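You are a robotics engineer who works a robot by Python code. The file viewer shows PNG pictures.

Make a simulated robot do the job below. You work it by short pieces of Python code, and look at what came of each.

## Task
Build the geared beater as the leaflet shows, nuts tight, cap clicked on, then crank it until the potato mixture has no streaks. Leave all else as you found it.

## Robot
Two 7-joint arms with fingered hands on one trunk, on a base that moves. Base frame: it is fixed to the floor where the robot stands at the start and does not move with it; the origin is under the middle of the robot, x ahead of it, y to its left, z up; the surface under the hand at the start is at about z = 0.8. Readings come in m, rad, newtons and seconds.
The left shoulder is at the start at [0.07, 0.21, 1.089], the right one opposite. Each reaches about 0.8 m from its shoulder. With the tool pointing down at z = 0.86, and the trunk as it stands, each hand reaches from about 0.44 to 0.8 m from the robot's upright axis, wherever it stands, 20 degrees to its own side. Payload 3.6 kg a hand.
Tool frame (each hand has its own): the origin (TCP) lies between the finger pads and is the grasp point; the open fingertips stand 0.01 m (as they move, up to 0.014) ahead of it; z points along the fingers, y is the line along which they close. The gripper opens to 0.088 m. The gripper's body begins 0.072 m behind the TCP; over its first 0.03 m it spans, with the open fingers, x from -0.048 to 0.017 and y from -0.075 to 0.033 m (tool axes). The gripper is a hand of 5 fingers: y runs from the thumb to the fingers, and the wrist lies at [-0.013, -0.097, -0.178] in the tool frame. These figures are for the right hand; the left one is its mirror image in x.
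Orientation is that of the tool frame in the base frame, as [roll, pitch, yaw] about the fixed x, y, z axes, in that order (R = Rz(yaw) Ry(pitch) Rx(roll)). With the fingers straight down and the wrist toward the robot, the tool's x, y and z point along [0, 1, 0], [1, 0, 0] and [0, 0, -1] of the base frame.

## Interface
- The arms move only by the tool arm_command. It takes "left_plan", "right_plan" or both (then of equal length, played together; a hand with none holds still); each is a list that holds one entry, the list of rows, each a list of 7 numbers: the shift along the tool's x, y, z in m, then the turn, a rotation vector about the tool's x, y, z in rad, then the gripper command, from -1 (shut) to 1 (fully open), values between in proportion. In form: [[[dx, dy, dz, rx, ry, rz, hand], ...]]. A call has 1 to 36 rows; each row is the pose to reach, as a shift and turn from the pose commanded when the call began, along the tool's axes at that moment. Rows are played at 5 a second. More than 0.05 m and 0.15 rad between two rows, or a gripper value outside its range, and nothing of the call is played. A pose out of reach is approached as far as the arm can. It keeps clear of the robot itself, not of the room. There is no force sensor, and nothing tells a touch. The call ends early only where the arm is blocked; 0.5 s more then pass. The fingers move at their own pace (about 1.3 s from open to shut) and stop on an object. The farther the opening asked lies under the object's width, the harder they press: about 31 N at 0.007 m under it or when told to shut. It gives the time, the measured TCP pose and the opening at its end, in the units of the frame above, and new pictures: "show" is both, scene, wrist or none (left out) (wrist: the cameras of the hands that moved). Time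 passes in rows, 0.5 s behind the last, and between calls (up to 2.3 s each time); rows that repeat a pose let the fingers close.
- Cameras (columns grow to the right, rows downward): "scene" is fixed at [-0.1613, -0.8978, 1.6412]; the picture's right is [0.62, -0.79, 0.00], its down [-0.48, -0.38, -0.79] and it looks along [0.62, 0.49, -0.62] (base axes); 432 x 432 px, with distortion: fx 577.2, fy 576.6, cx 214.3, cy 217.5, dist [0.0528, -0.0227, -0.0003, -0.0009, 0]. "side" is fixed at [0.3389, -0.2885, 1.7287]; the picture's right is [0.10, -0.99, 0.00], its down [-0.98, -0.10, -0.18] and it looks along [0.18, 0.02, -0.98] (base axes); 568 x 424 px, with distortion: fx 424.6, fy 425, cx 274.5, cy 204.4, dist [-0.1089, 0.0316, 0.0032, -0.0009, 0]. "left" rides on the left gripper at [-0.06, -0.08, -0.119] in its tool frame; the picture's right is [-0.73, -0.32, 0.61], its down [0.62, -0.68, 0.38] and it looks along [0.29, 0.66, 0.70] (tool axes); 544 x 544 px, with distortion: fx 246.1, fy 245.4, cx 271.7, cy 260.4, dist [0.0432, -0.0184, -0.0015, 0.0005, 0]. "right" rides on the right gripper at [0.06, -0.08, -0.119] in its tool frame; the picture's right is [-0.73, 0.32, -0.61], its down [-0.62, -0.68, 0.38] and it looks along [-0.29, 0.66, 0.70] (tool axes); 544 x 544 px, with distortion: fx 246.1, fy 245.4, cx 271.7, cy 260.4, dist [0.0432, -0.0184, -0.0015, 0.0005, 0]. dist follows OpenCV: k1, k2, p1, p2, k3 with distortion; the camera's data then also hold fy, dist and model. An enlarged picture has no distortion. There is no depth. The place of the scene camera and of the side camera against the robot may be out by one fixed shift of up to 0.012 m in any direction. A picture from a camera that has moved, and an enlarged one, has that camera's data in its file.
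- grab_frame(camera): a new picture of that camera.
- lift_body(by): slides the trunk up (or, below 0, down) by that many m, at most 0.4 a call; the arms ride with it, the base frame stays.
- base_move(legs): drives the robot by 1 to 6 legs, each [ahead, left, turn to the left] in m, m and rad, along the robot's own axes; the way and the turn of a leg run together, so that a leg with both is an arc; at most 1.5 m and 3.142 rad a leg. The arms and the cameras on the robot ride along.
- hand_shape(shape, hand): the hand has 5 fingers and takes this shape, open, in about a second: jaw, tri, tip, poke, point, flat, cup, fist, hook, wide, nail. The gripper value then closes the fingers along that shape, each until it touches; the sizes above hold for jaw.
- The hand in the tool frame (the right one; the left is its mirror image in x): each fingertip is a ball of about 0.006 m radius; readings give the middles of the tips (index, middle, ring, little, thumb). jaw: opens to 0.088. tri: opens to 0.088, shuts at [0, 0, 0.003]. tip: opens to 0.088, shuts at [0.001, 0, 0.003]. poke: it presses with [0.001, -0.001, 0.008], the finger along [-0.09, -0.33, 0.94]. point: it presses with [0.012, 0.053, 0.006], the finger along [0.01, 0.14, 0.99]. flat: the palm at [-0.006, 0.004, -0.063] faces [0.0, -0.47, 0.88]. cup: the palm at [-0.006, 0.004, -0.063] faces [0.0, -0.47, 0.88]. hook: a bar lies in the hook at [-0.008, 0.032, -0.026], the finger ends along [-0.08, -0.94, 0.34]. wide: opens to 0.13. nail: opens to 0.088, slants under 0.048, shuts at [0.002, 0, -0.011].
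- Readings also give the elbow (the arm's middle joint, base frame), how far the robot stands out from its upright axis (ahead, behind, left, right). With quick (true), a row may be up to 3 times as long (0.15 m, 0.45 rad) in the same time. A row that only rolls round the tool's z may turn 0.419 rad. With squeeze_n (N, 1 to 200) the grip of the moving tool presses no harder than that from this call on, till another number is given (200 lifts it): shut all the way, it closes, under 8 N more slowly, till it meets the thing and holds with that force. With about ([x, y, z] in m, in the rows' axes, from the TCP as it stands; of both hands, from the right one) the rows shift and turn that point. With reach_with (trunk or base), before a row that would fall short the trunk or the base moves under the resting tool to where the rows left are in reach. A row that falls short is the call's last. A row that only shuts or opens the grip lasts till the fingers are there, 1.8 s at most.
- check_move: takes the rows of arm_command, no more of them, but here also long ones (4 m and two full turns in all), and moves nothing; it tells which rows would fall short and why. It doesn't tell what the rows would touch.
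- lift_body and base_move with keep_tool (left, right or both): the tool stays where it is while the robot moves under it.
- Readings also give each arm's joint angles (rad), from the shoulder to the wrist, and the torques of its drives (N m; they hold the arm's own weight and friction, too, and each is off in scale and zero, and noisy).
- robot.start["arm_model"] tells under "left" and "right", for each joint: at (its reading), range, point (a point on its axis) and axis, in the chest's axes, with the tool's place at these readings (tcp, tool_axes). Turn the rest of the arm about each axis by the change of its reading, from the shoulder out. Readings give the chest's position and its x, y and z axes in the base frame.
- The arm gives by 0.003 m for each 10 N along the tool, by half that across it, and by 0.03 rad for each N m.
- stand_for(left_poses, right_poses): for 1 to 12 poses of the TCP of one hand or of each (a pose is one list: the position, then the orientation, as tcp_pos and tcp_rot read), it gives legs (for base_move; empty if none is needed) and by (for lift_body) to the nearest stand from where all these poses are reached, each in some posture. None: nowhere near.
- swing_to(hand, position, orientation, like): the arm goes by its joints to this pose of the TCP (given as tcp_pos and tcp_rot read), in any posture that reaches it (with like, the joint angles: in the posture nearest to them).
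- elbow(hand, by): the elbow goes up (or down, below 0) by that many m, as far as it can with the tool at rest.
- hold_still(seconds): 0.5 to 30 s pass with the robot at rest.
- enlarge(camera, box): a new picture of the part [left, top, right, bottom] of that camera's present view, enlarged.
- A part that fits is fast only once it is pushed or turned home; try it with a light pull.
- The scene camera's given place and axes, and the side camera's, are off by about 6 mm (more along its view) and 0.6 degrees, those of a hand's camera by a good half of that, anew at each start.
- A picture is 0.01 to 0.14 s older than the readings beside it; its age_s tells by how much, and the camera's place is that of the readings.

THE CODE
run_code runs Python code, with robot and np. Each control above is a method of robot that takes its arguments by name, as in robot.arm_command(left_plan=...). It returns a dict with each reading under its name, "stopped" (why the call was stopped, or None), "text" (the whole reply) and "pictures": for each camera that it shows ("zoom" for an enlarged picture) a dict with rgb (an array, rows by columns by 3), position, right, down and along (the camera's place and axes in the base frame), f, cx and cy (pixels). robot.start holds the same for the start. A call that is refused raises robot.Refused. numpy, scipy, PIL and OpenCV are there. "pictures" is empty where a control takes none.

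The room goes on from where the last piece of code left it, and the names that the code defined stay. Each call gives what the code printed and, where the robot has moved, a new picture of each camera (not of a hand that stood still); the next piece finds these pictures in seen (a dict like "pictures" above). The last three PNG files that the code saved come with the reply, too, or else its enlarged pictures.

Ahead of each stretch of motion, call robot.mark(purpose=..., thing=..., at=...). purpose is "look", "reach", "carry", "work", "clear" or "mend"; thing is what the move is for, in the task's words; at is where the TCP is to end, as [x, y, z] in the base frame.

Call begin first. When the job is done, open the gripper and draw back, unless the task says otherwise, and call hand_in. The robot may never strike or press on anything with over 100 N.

Request:
begin()

```text
The code runs in /workdir/runs/start0.
t: 0.0
left_tcp_pos: [0.568, -0.0014, 1.0478]
left_tcp_rot: [-3.14, -0.003, 1.571]
left_width: 0.0876
left_shape: jaw
left_fingertips: [[-0.0054, 0.0491, 0.002], [0.0091, 0.0499, 0.0035], [0.0233, 0.0499, 0.0004], [0.0355, 0.0485, -0.0162], [0.0002, -0.0507, 0.0008]]
left_joint angles: [1.963, 0.316, -1.653, 1.557, 1.328, -1.41, 1.272]
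left_joint torques: [14.0, 1.24, 6.31, -1.89, -0.32, 0.11, 0.06]
left_elbow: [0.3472, 0.2776, 1.2032]
right_tcp_pos: [0.3178, -0.4821, 1.0467]
right_tcp_rot: [-3.141, -0.004, 1.574]
right_width: 0.0879
right_shape: jaw
right_fingertips: [[0.0052, 0.0496, 0.002], [-0.0086, 0.0496, 0.0034], [-0.0232, 0.0506, 0.0007], [-0.0362, 0.0485, -0.0164], [-0.0001, -0.05, 0.0011]]
right_joint angles: [0.948, 2.293, -0.833, 2.1, 2.068, -0.923, -0.058]
right_joint torques: [-0.85, 6.21, 5.36, -2.39, 0.04, 0.57, 0.03]
right_elbow: [-0.0725, -0.4577, 1.214]
trunk travel left (down, up): [-0.625, 0.315]
robot x, y, heading: [0.0023, 0.0025, -0.007]
stands out: [0.633, 0.267, 0.338, 0.548]
chest position: [0.0018, -0.0011, 1.0875]
chest axes: [[1.0, 0.0, -0.0018], [0.0, 1.0, 0.0014], [0.0018, -0.0014, 1.0]]
at 0 s; pictures: scene, right, left, side
```

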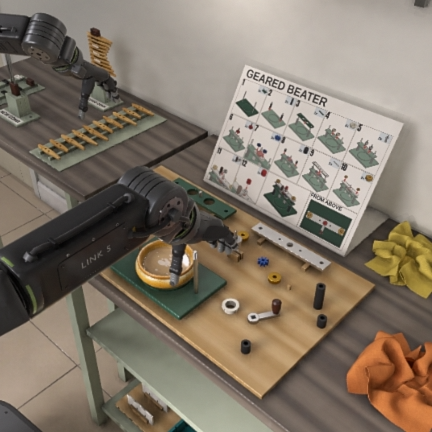

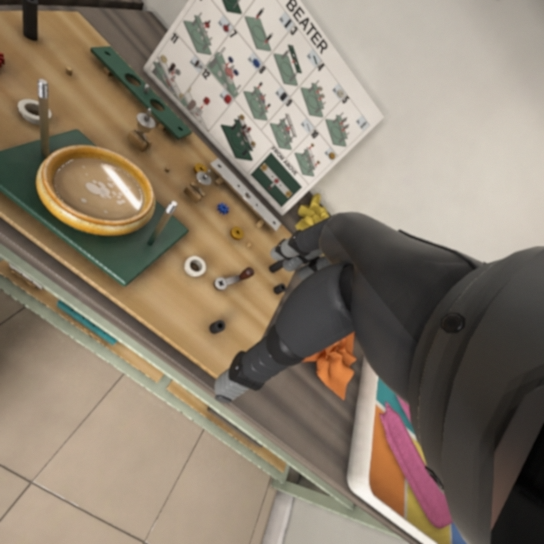

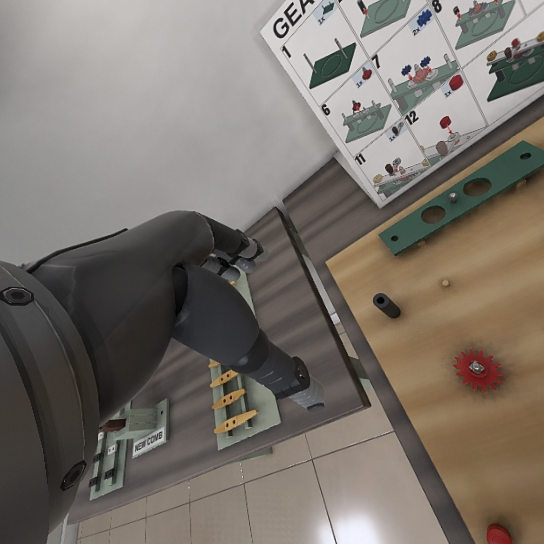

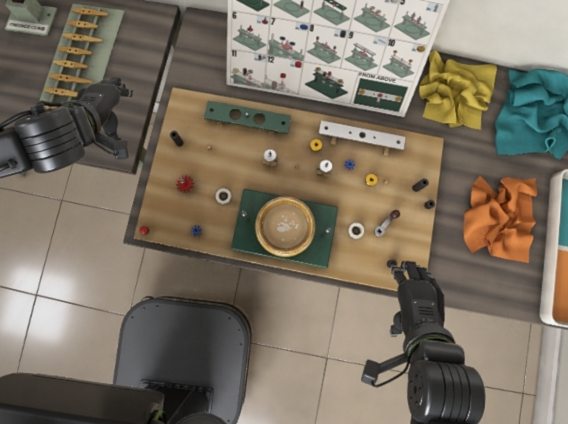

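```python
from PIL import Image
import os, json
print(os.getcwd())
print(robot.start.keys())
for k,v in robot.start['pictures'].items():
    print(k,{a:(b if a!='rgb' else b.shape) for a,b in v.items()})
print(robot.start['arm_model'])
r=robot.enlarge(camera='scene',box=[200,55,410,265])
print(r['text'])
print(r['pictures']['zoom']['rgb'].shape)
```

```text
/workdir/runs/start0
dict_keys(['stopped', 'text', 't', 'left_tcp_pos', 'left_tcp_rot', 'left_width', 'left_shape', 'left_fingertips', 'left_joint angles', 'left_joint torques', 'left_elbow', 'right_tcp_pos', 'right_tcp_rot', 'right_width', 'right_shape', 'right_fingertips', 'right_joint angles', 'right_joint torques', 'right_elbow', 'trunk travel left (down, up)', 'robot x, y, heading', 'stands out', 'chest position', 'chest axes', 'pictures', 'arm_model'])
scene {'position': array([-0.1613, -0.8978,  1.6412]), 'right': array([ 0.6196, -0.785 ,  0.    ]), 'down': array([-0.4834, -0.3815, -0.7879]), 'along': array([ 0.6185,  0.4882, -0.6158]), 'f': 577.2, 'cx': 214.3, 'cy': 217.5, 'fy': 576.6, 'dist': array([ 0.0528, -0.0227, -0.0003, -0.0009,  0.    ]), 'model': 'radial', 'age_s': 0.059, 'rgb': (432, 432, 3)}
right {'position': array([ 0.2377, -0.4225,  1.1673]), 'right': array([ 0.3241, -0.7273,  0.605 ]), 'down': array([-0.6809, -0.6233, -0.3846]), 'along': array([ 0.6568, -0.2872, -0.6972]), 'f': 246.1, 'cx': 271.7, 'cy': 260.4, 'fy': 245.4, 'dist': array([ 0.0432, -0.0184, -0.0015,  0.0005,  0.    ]), 'model': 'radial', 'age_s': 0.042, 'rgb': (544, 544, 3)}
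left {'position': array([ 0.4887, -0.0604,  1.1678]), 'right': array([-0.3211, -0.7265, -0.6076]), 'down': array([-0.6838,  0.6216, -0.382 ]), 'along': array([ 0.6552,  0.2928, -0.6964]), 'f': 246.1, 'cx': 271.7, 'cy': 260.4, 'fy': 245.4, 'dist': array([ 0.0432, -0.0184, -0.0015,  0.0005,  0.    ]), 'model': 'radial', 'age_s': 0.032, 'rgb': (544, 544, 3)}
side {'position': array([ 0.3389, -0.2885,  1.7287]), 'right': array([ 0.1041, -0.9946,  0.    ]), 'down': array([-0.9786, -0.1025, -0.1787]), 'along': array([ 0.1777,  0.0186, -0.9839]), 'f': 424.6, 'cx': 274.5, 'cy': 204.4, 'fy': 425.0, 'dist': array([-0.1089,  0.0316,  0.0032, -0.0009,  0.    ]), 'model': 'radial', 'age_s': 0.074, 'rgb': (424, 568, 3)}
{'left': {'at': [1.96332, 0.31503, -1.6523, 1.55771, 1.32854, -1.41092, 1.27287], 'range': [[-1.15192, 2.96706], [-0.40143, 2.56563], [-2.56563, 2.56563], [0.03491, 2.51327], [-2.86234, 2.86234], [-1.41372, 1.41372], [-3.00197, 3.00197]], 'point': [[0.0681, 0.1439, 0.0001], [0.0681, 0.2119, 0.0], [0.1488, 0.2404, 0.0335], [0.3466, 0.2795, 0.1132], [0.4026, 0.201, 0.1284], [0.4675, 0.0142, 0.1382], [0.5007, 0.0141, 0.0944]], 'axis': [[0.0, -1.0, 0.0014], [-0.3841, 0.0013, 0.9233], [-0.8778, -0.3104, -0.3648], [0.3596, 0.076, -0.93], [-0.3279, 0.9434, -0.0497], [-0.7619, -0.2952, -0.5766], [-0.6037, 0.0009, 0.7972]], 'slides': [False, False, False, False, False, False, False], 'tcp': [0.5648, 0.0013, -0.0394], 'tool_axes': [[-0.0008, 1.0, -0.0017], [1.0, 0.0008, 0.0023], [0.0023, -0.0017, -1.0]]}, 'right': {'at': [0.94841, 2.29406, -0.83287, 2.09963, 2.06856, -0.9231, -0.05742], 'range': [[-1.15192, 2.96706], [-0.40143, 2.56563], [-2.56563, 2.56563], [0.03491, 2.51327], [-2.86234, 2.86234], [-1.41372, 1.41372], [-3.00197, 3.00197]], 'point': [[0.0681, -0.1408, 0.0005], [0.0681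, -0.2087, 0.0006], [0.0185, -0.2777, 0.0361], [-0.0726, -0.4528, 0.1255], [0.0193, -0.4829, 0.1385], [0.2172, -0.4918, 0.1385], [0.2504, -0.4917, 0.0947]], 'axis': [[0.0, -1.0, 0.0014], [-0.5816, -0.0012, -0.8135], [-0.5384, -0.7491, 0.386], [0.0201, 0.4466, 0.8945], [0.999, -0.0446, -0.0001], [-0.0446, -0.9984, -0.0344], [0.6039, 0.0005, -0.7971]], 'slides': [False, False, False, False, False, False, False], 'tcp': [0.3145, -0.4791, -0.0391], 'tool_axes': [[-0.0012, 1.0, -0.0003], [1.0, 0.0012, 0.0026], [0.0026, -0.0002, -1.0]]}}
2.06 times; it has an f, cx and cy of its own
(432, 432, 3)
at 0 s; pictures: 002_zoom.png
```

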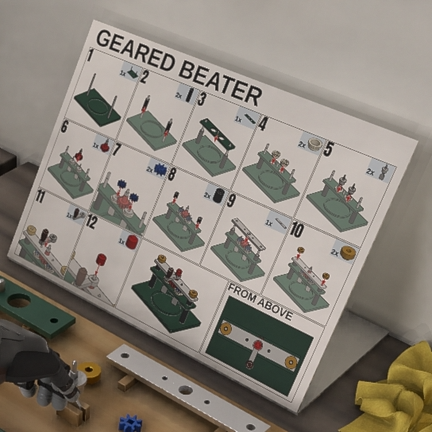

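```python
import cv2
def camdict(p): return {k:p[k] for k in p if k!='rgb'}
def proj(c,P):
    P=np.asarray(P,float); d=P-np.asarray(c['position'])
    x=d@np.asarray(c['right']); y=d@np.asarray(c['down']); z=d@np.asarray(c['along'])
    x=x/z;y=y/z
    if c.get('dist') is not None:
        k1,k2,p1,p2,k3=c['dist']; r2=x*x+y*y; rad=1+k1*r2+k2*r2**2+k3*r2**3
        x,y=x*rad+2*p1*x*y+p2*(r2+2*x*x), y*rad+p1*(r2+2*y*y)+2*p2*x*y
    return np.stack([c['f']*x+c['cx'],c.get('fy',c['f'])*y+c['cy']],-1)
def ray(c,uv):
    uv=np.asarray(uv,float).reshape(-1,1,2)
    K=np.array([[c['f'],0,c['cx']],[0,c.get('fy',c['f']),c['cy']],[0,0,1]])
    d=np.asarray(c['dist'],float) if c.get('dist') is not None else np.zeros(5)
    n=cv2.undistortPointsIter(uv,K,d,None,None,(3,50,1e-10)).reshape(-1,2)
    v=n[:,:1]*np.asarray(c['right'])+n[:,1:]*np.asarray(c['down'])+np.asarray(c['along'])
    v/=np.linalg.norm(v,axis=1,keepdims=True)
    return v[0] if len(v)==1 else v
def onz(c,uv,z):
    v=ray(c,uv); p=np.asarray(c['position'])
    return p+v*((z-p[2])/v[...,2:3])
def tri(obs):
    A=np.zeros((3,3));b=np.zeros(3)
    for c,uv in obs:
        v=ray(c,uv);M=np.eye(3)-np.outer(v,v);A+=M;b+=M@np.asarray(c['position'])
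    P=np.linalg.solve(A,b)
    res=[np.linalg.norm(np.cross(P-np.asarray(c['position']),ray(c,uv))) for c,uv in obs]
    return P,np.array(res)
S0=robot.start['pictures']
def zoom(cam,box):
    r=robot.enlarge(camera=cam,box=[int(b) for b in box]); return r['pictures']['zoom']
z=zoom('scene',[230,70,302,142])
print(camdict(z))
def mosaic(cam,box,step=72,pad=4):
    # stitched 6x undistorted image, for a camera with unchanged axes
    tiles=[]
    xs=np.arange(box[0],box[2],step-2*pad); ys=np.arange(box[1],box[3],step-2*pad)
    H,W=S0[cam]['rgb'].shape[:2]
    for y in ys:
        for x in xs:
            x=min(x,W-step);y=min(y,H-step)
            tiles.append(zoom(cam,[x,y,x+step,y+step]))
    return tiles
def render(tiles,Pgrid):
    out=np.zeros(Pgrid.shape[:2]+(3,),np.float32); w=np.zeros(Pgrid.shape[:2],np.float32)
    for t in tiles:
        uv=proj(t,Pgrid).astype(np.float32); h,wd=t['rgb'].shape[:2]
        ww=np.clip(np.minimum(np.minimum(uv[...,0],wd-1-uv[...,0]),np.minimum(uv[...,1],h-1-uv[...,1])),0,30)
        im=cv2.remap(t['rgb'],uv[...,0],uv[...,1],cv2.INTER_CUBIC).astype(np.float32)
        out+=im*ww[...,None]; w+=ww
    return (out/np.maximum(w,1e-6)[...,None]).astype(np.uint8)
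tl=mosaic('scene',[200,60,405,258])
print(len(tl))
```

```text
{'position': array([-0.1613, -0.8978,  1.6412]), 'right': array([ 0.6196, -0.785 ,  0.    ]), 'down': array([-0.4834, -0.3815, -0.7879]), 'along': array([ 0.6185,  0.4882, -0.6158]), 'f': 3468.4, 'cx': -94.2, 'cy': 884.6, 'age_s': 0.059}
16
at 0 s; pictures: 017_zoom.png, 018_zoom.png, 019_zoom.png
```

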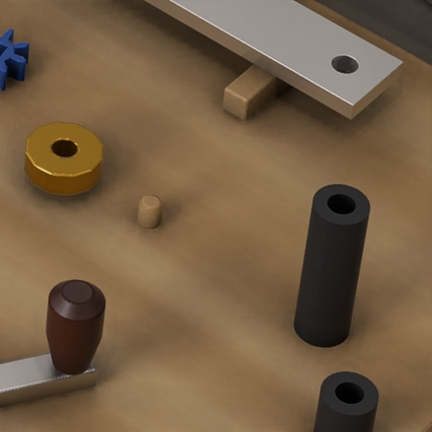

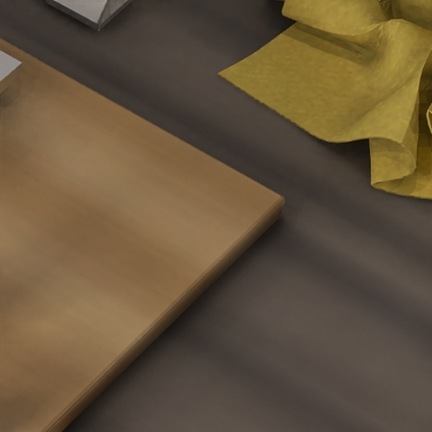

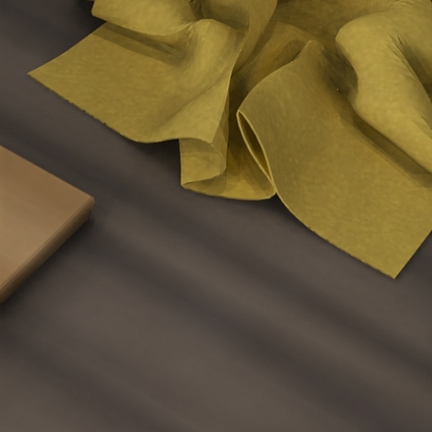

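```python
sc=S0['scene']; sd=S0['side']
# leaflet corners in scene px
cor=np.array([[245.5,64.5],[403.5,123],[344.5,256],[203.5,179.5]])
def quad_render(tiles,c,cor,W,H):
    n=[(ray(c,u)) for u in cor]
    pts=np.array([[v@c['right']/(v@c['along']),v@c['down']/(v@c['along'])] for v in n],np.float32)
    Hm=cv2.getPerspectiveTransform(np.array([[0,0],[W,0],[W,H],[0,H]],np.float32),pts)
    g=np.stack(np.meshgrid(np.arange(W),np.arange(H)),-1).astype(np.float32)
    q=cv2.perspectiveTransform(g,Hm)
    P=c['position']+q[...,:1]*c['right']+q[...,1:]*c['down']+c['along']
    return render(tiles,P)
leaf=quad_render(tl,sc,cor,2000,1500)
Image.fromarray(leaf[150:1080,0:1210]).save('l1.png')
Image.fromarray(leaf[150:1080,790:2000]).save('l2.png')
Image.fromarray(leaf[1000:1500,0:2000]).save('l3.png')
```

```text
at 0 s; pictures: l1.png, l2.png, l3.png
```

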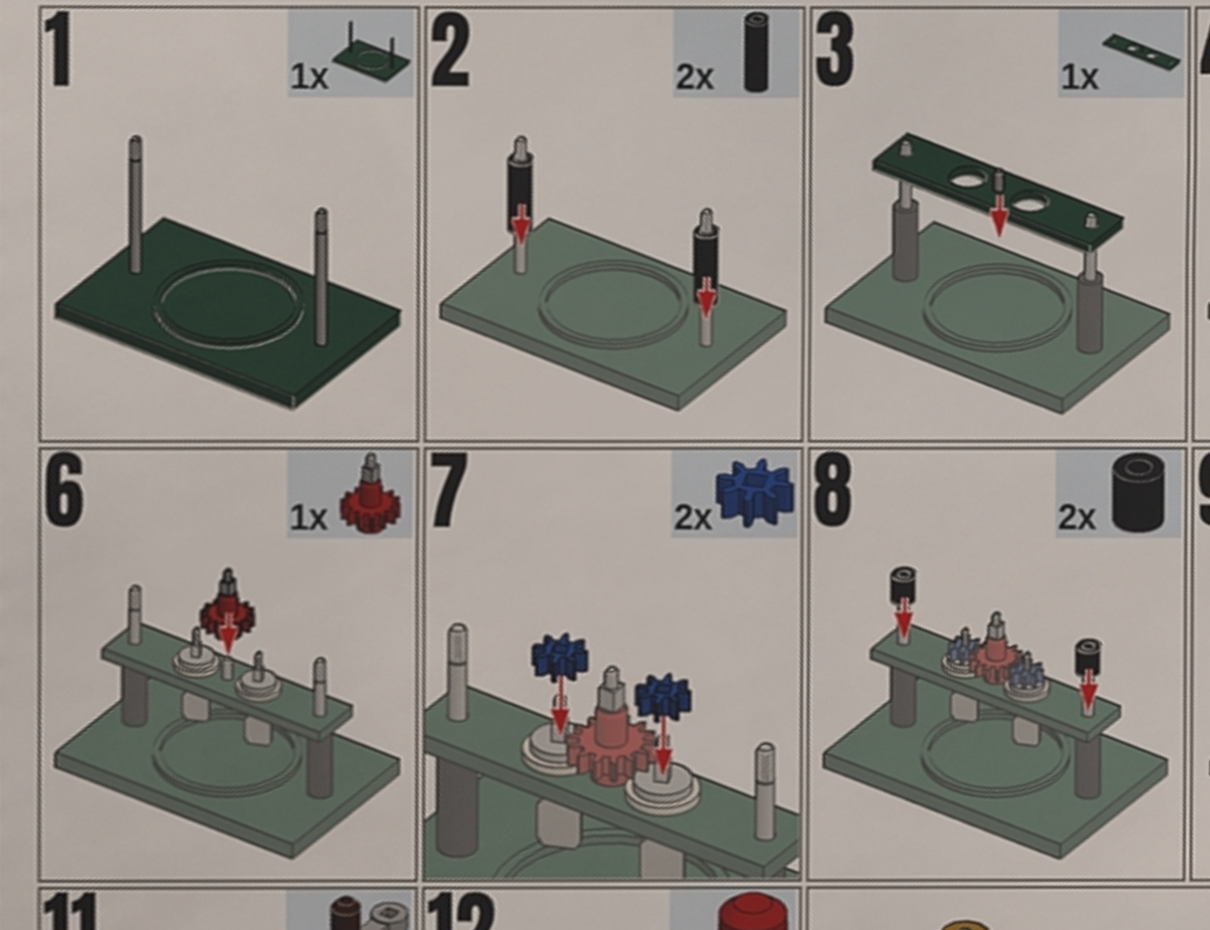

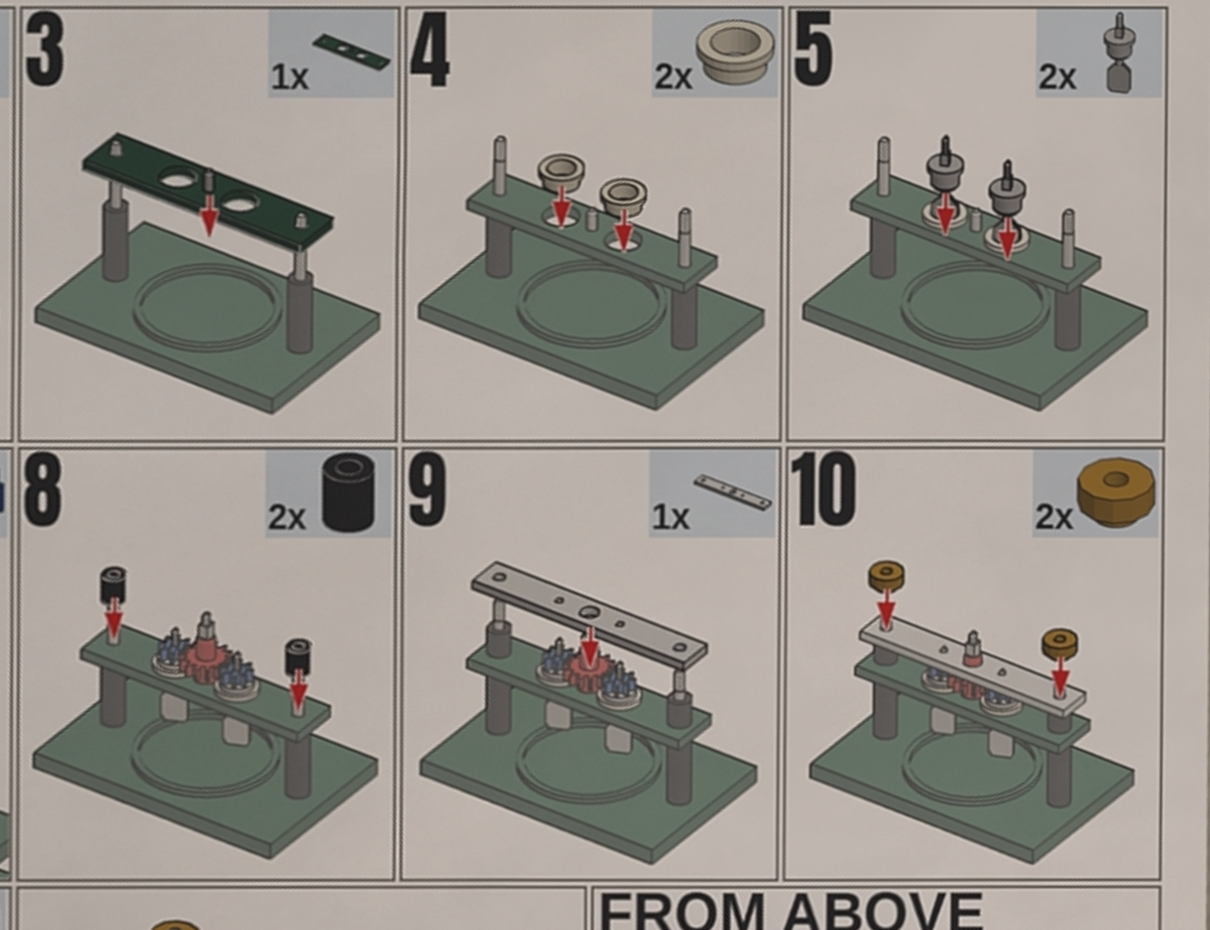

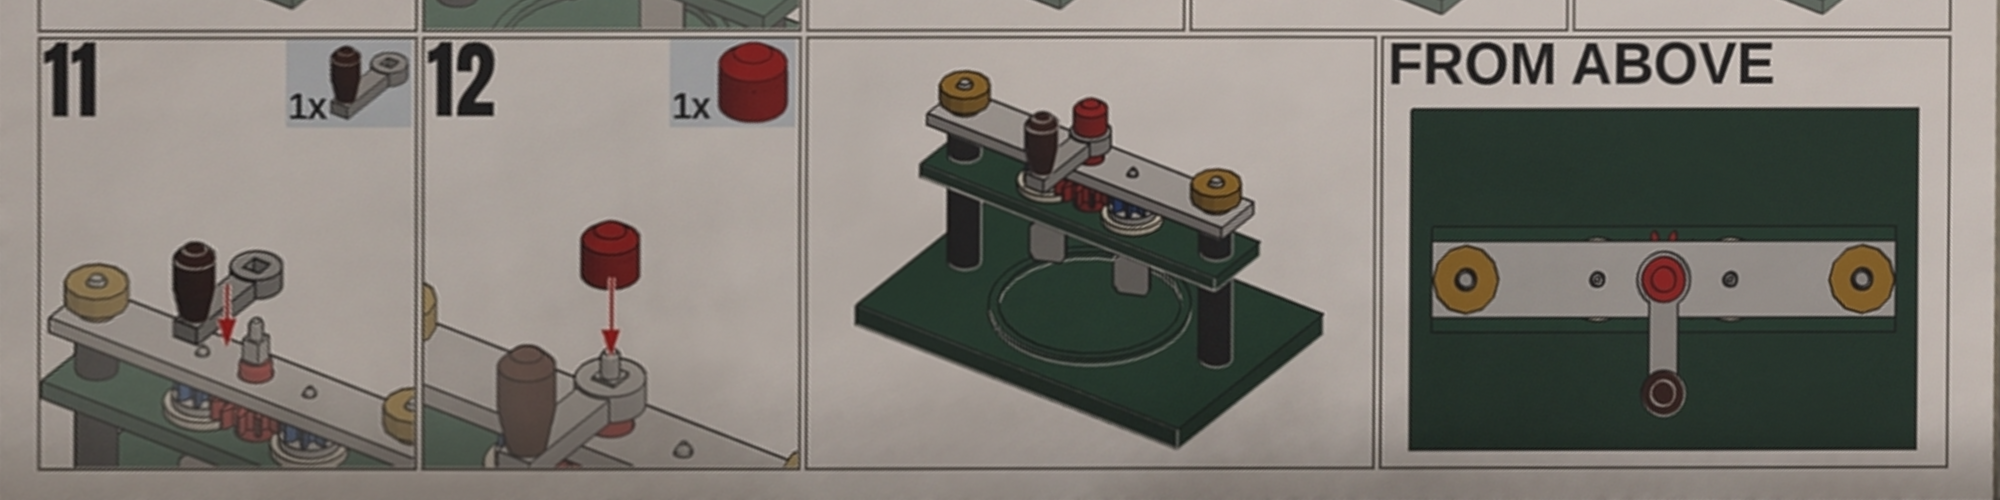

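```python
def mosaic(cam,box,mag=6,pad=4,pics=None):
    H,W=S0[cam]['rgb'].shape[:2]
    sw=int(np.ceil(W/mag)); sh=int(np.ceil(H/mag))
    tiles=[]
    nx=max(1,int(np.ceil((box[2]-box[0]-2*pad)/(sw-2*pad)))); ny=max(1,int(np.ceil((box[3]-box[1]-2*pad)/(sh-2*pad))))
    for j in range(ny):
        for i in range(nx):
            x=min(box[0]+i*(sw-2*pad),W-sw);y=min(box[1]+j*(sh-2*pad),H-sh)
            tiles.append(zoom(cam,[x,y,x+sw,y+sh]))
    return tiles
def stitch(tiles,c,box,mag=6):
    # virtual undistorted camera covering box
    t=tiles[0]
    v=dict(position=t['position'],right=t['right'],down=t['down'],along=t['along'],f=c['f']*mag,cx=(c['cx']-box[0])*mag,cy=(c['cy']-box[1])*mag)
    W=int((box[2]-box[0])*mag);H=int((box[3]-box[1])*mag)
    g=np.stack(np.meshgrid(np.arange(W),np.arange(H)),-1).astype(float)
    P=v['position']+((g[...,:1]-v['cx'])/v['f'])*v['right']+((g[...,1:]-v['cy'])/v['f'])*v['down']+v['along']
    v['rgb']=render(tiles,P); return v
ts0=mosaic('side',[120,80,455,300])
print(len(ts0),camdict(ts0[0]),ts0[0]['rgb'].shape)
SD=stitch(ts0,sd,[120,80,455,300])
tc0=mosaic('scene',[100,160,380,400])
SC=stitch(tc0,sc,[100,160,380,400])
Image.fromarray(SD['rgb'][:,:1100]).save('a.png')
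Image.fromarray(SD['rgb'][:,900:]).save('b.png')
Image.fromarray(SC['rgb']).save('c.png')
```

```text
16 {'position': array([ 0.3389, -0.2885,  1.7287]), 'right': array([ 0.1041, -0.9946,  0.    ]), 'down': array([-0.9786, -0.1025, -0.1787]), 'along': array([ 0.1777,  0.0186, -0.9839]), 'f': 2413.4, 'cx': 903.7, 'cy': 726.2, 'age_s': 0.074} (421, 568, 3)
at 0 s; pictures: a.png, b.png, c.png
```

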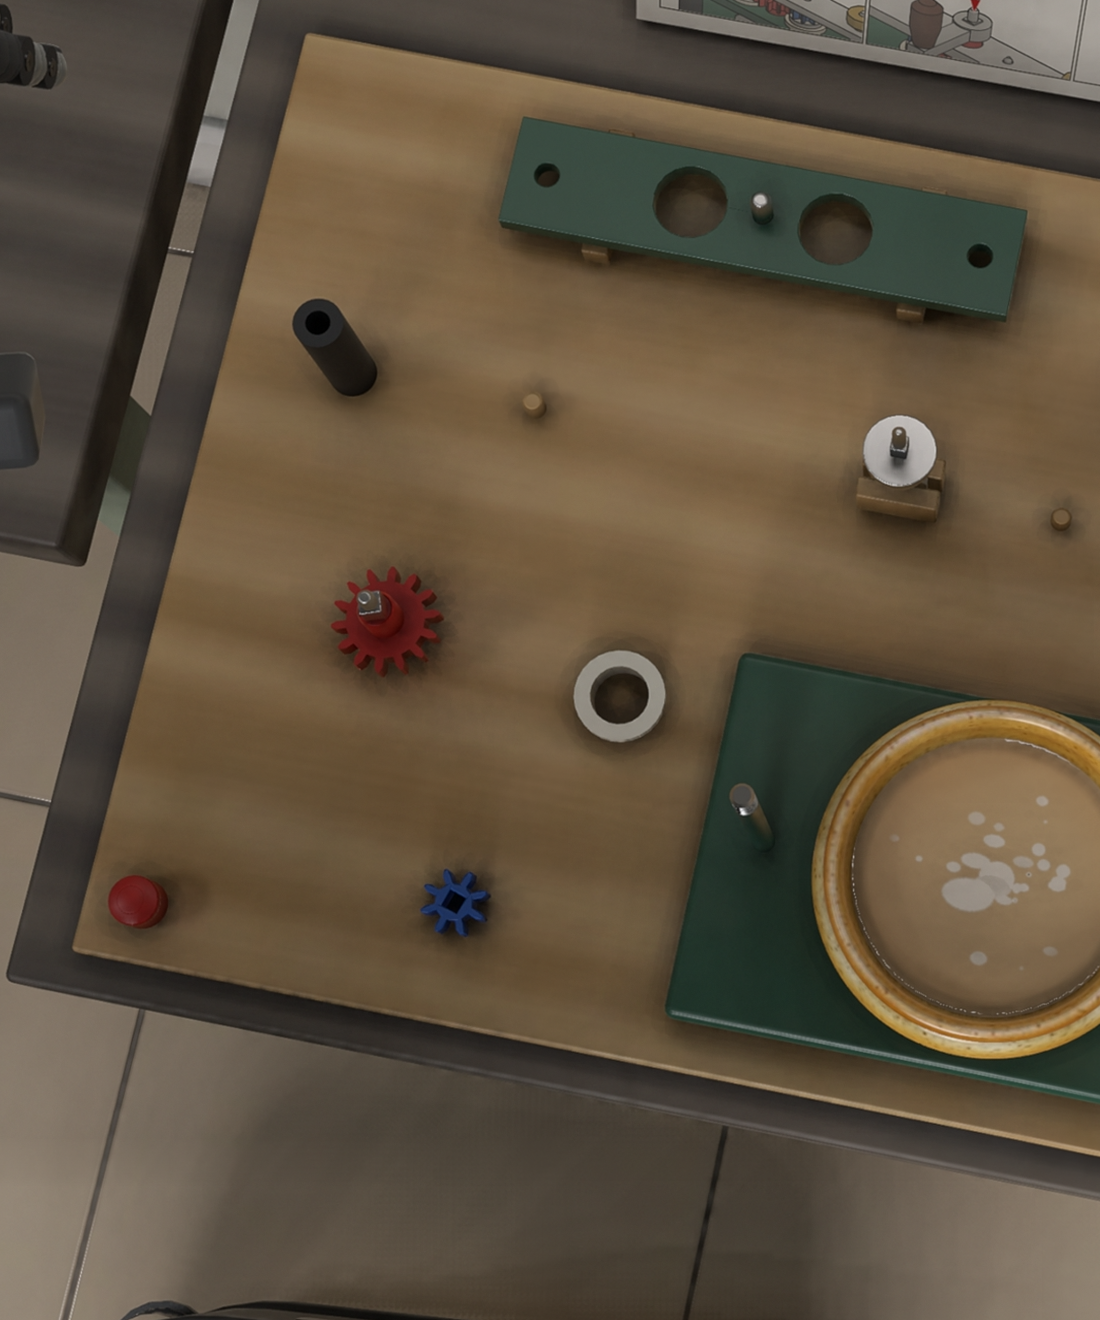

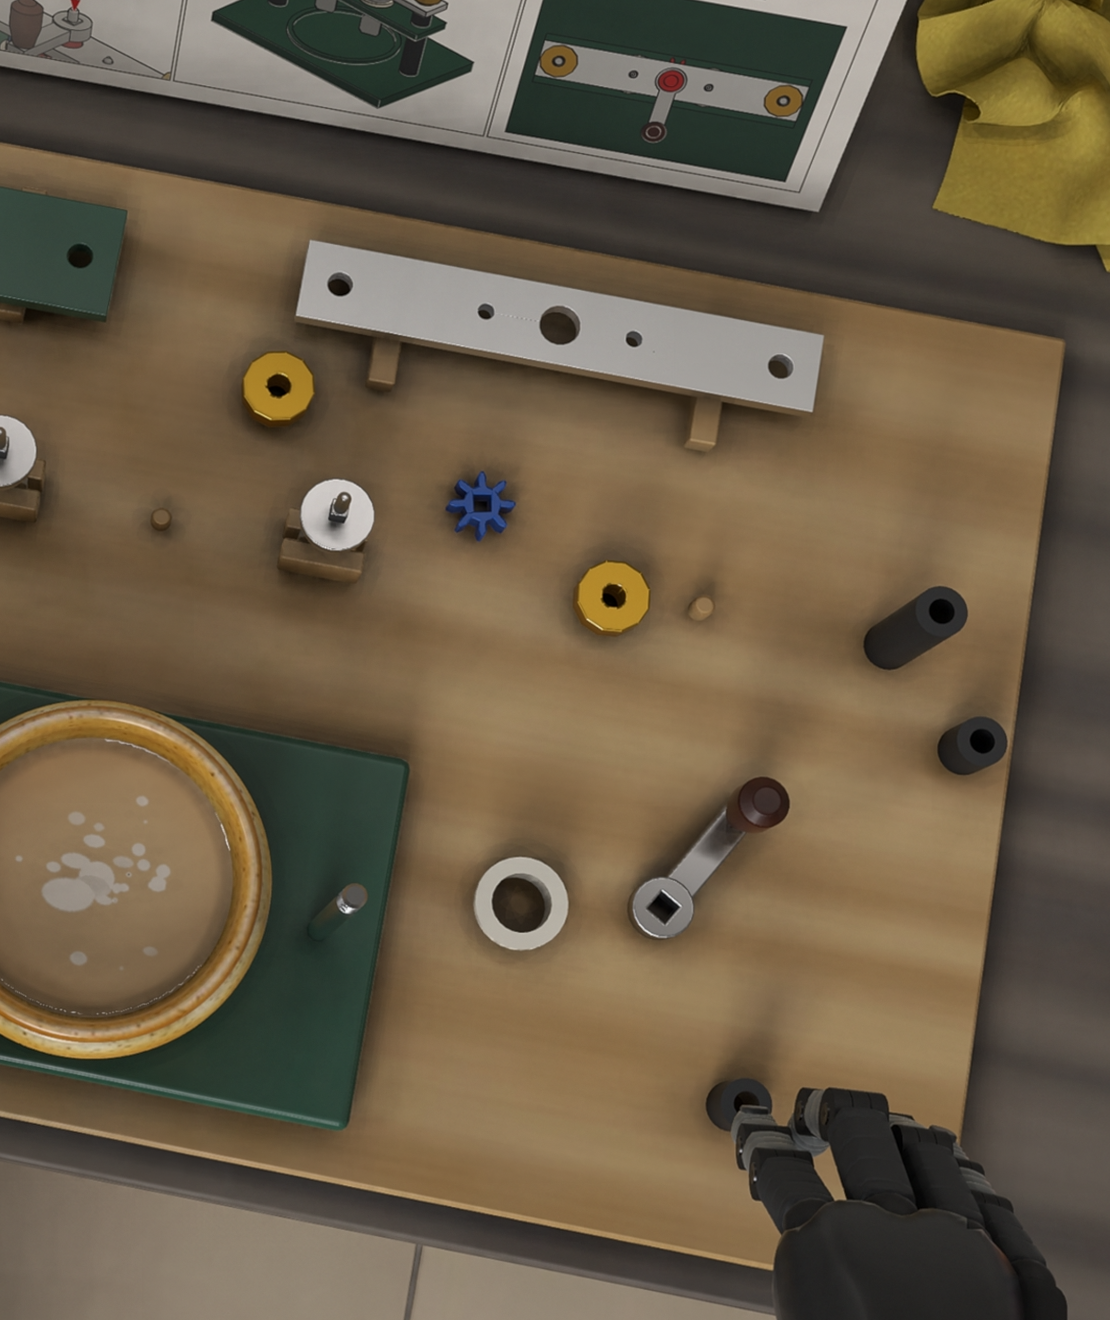

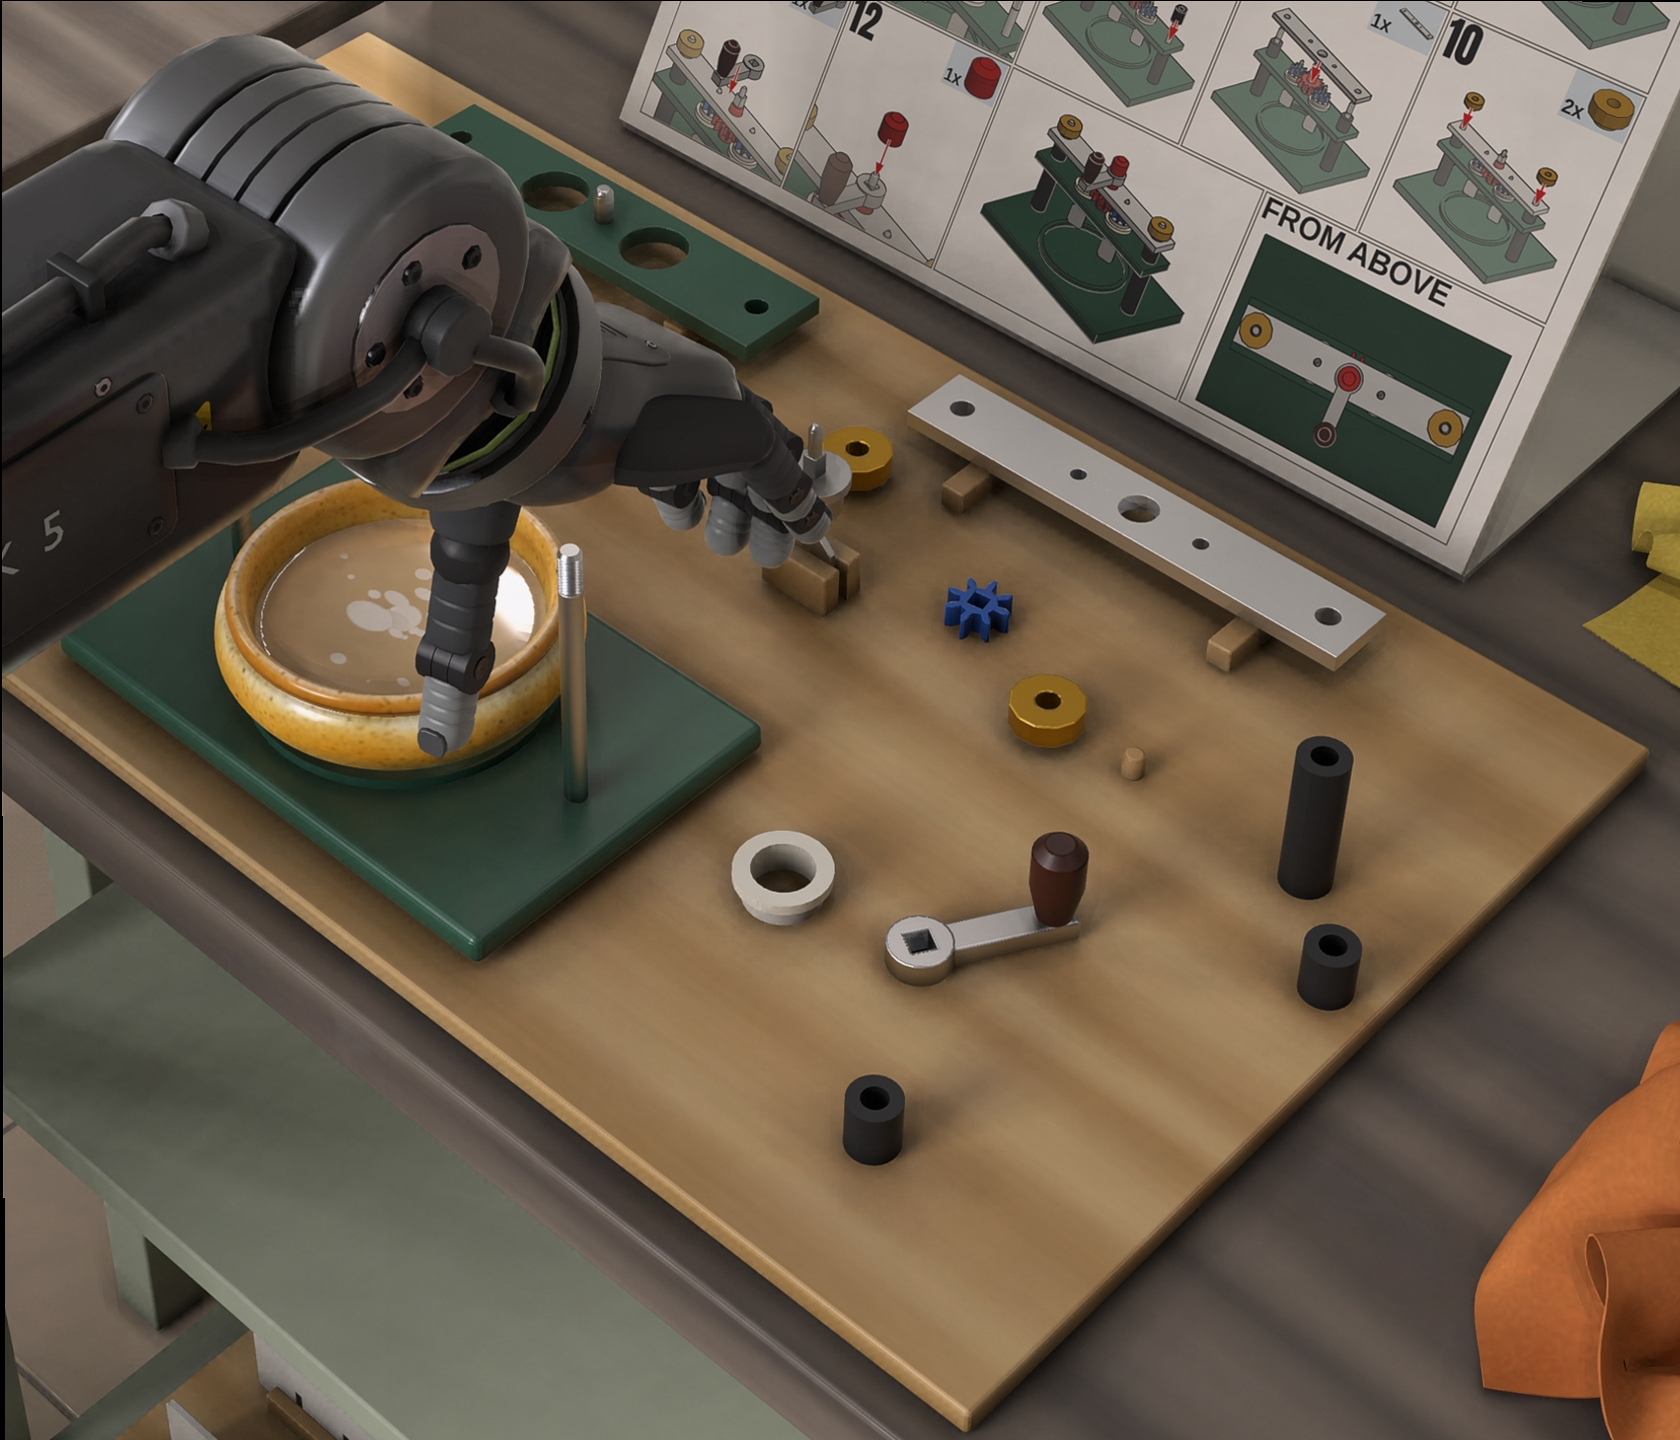

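```python
tr0=mosaic('right',[0,0,320,380],mag=6)
RC=stitch(tr0,S0['right'],[0,0,320,380],mag=5)
tl0=mosaic('left',[320,120,544,544],mag=6)
LC=stitch(tl0,S0['left'],[320,120,544,544],mag=4)
Image.fromarray(RC['rgb'][:1000]).save('a.png')
Image.fromarray(RC['rgb'][800:]).save('b.png')
Image.fromarray(LC['rgb']).save('c.png')
```

```text
at 0 s; pictures: a.png, b.png, c.png
```

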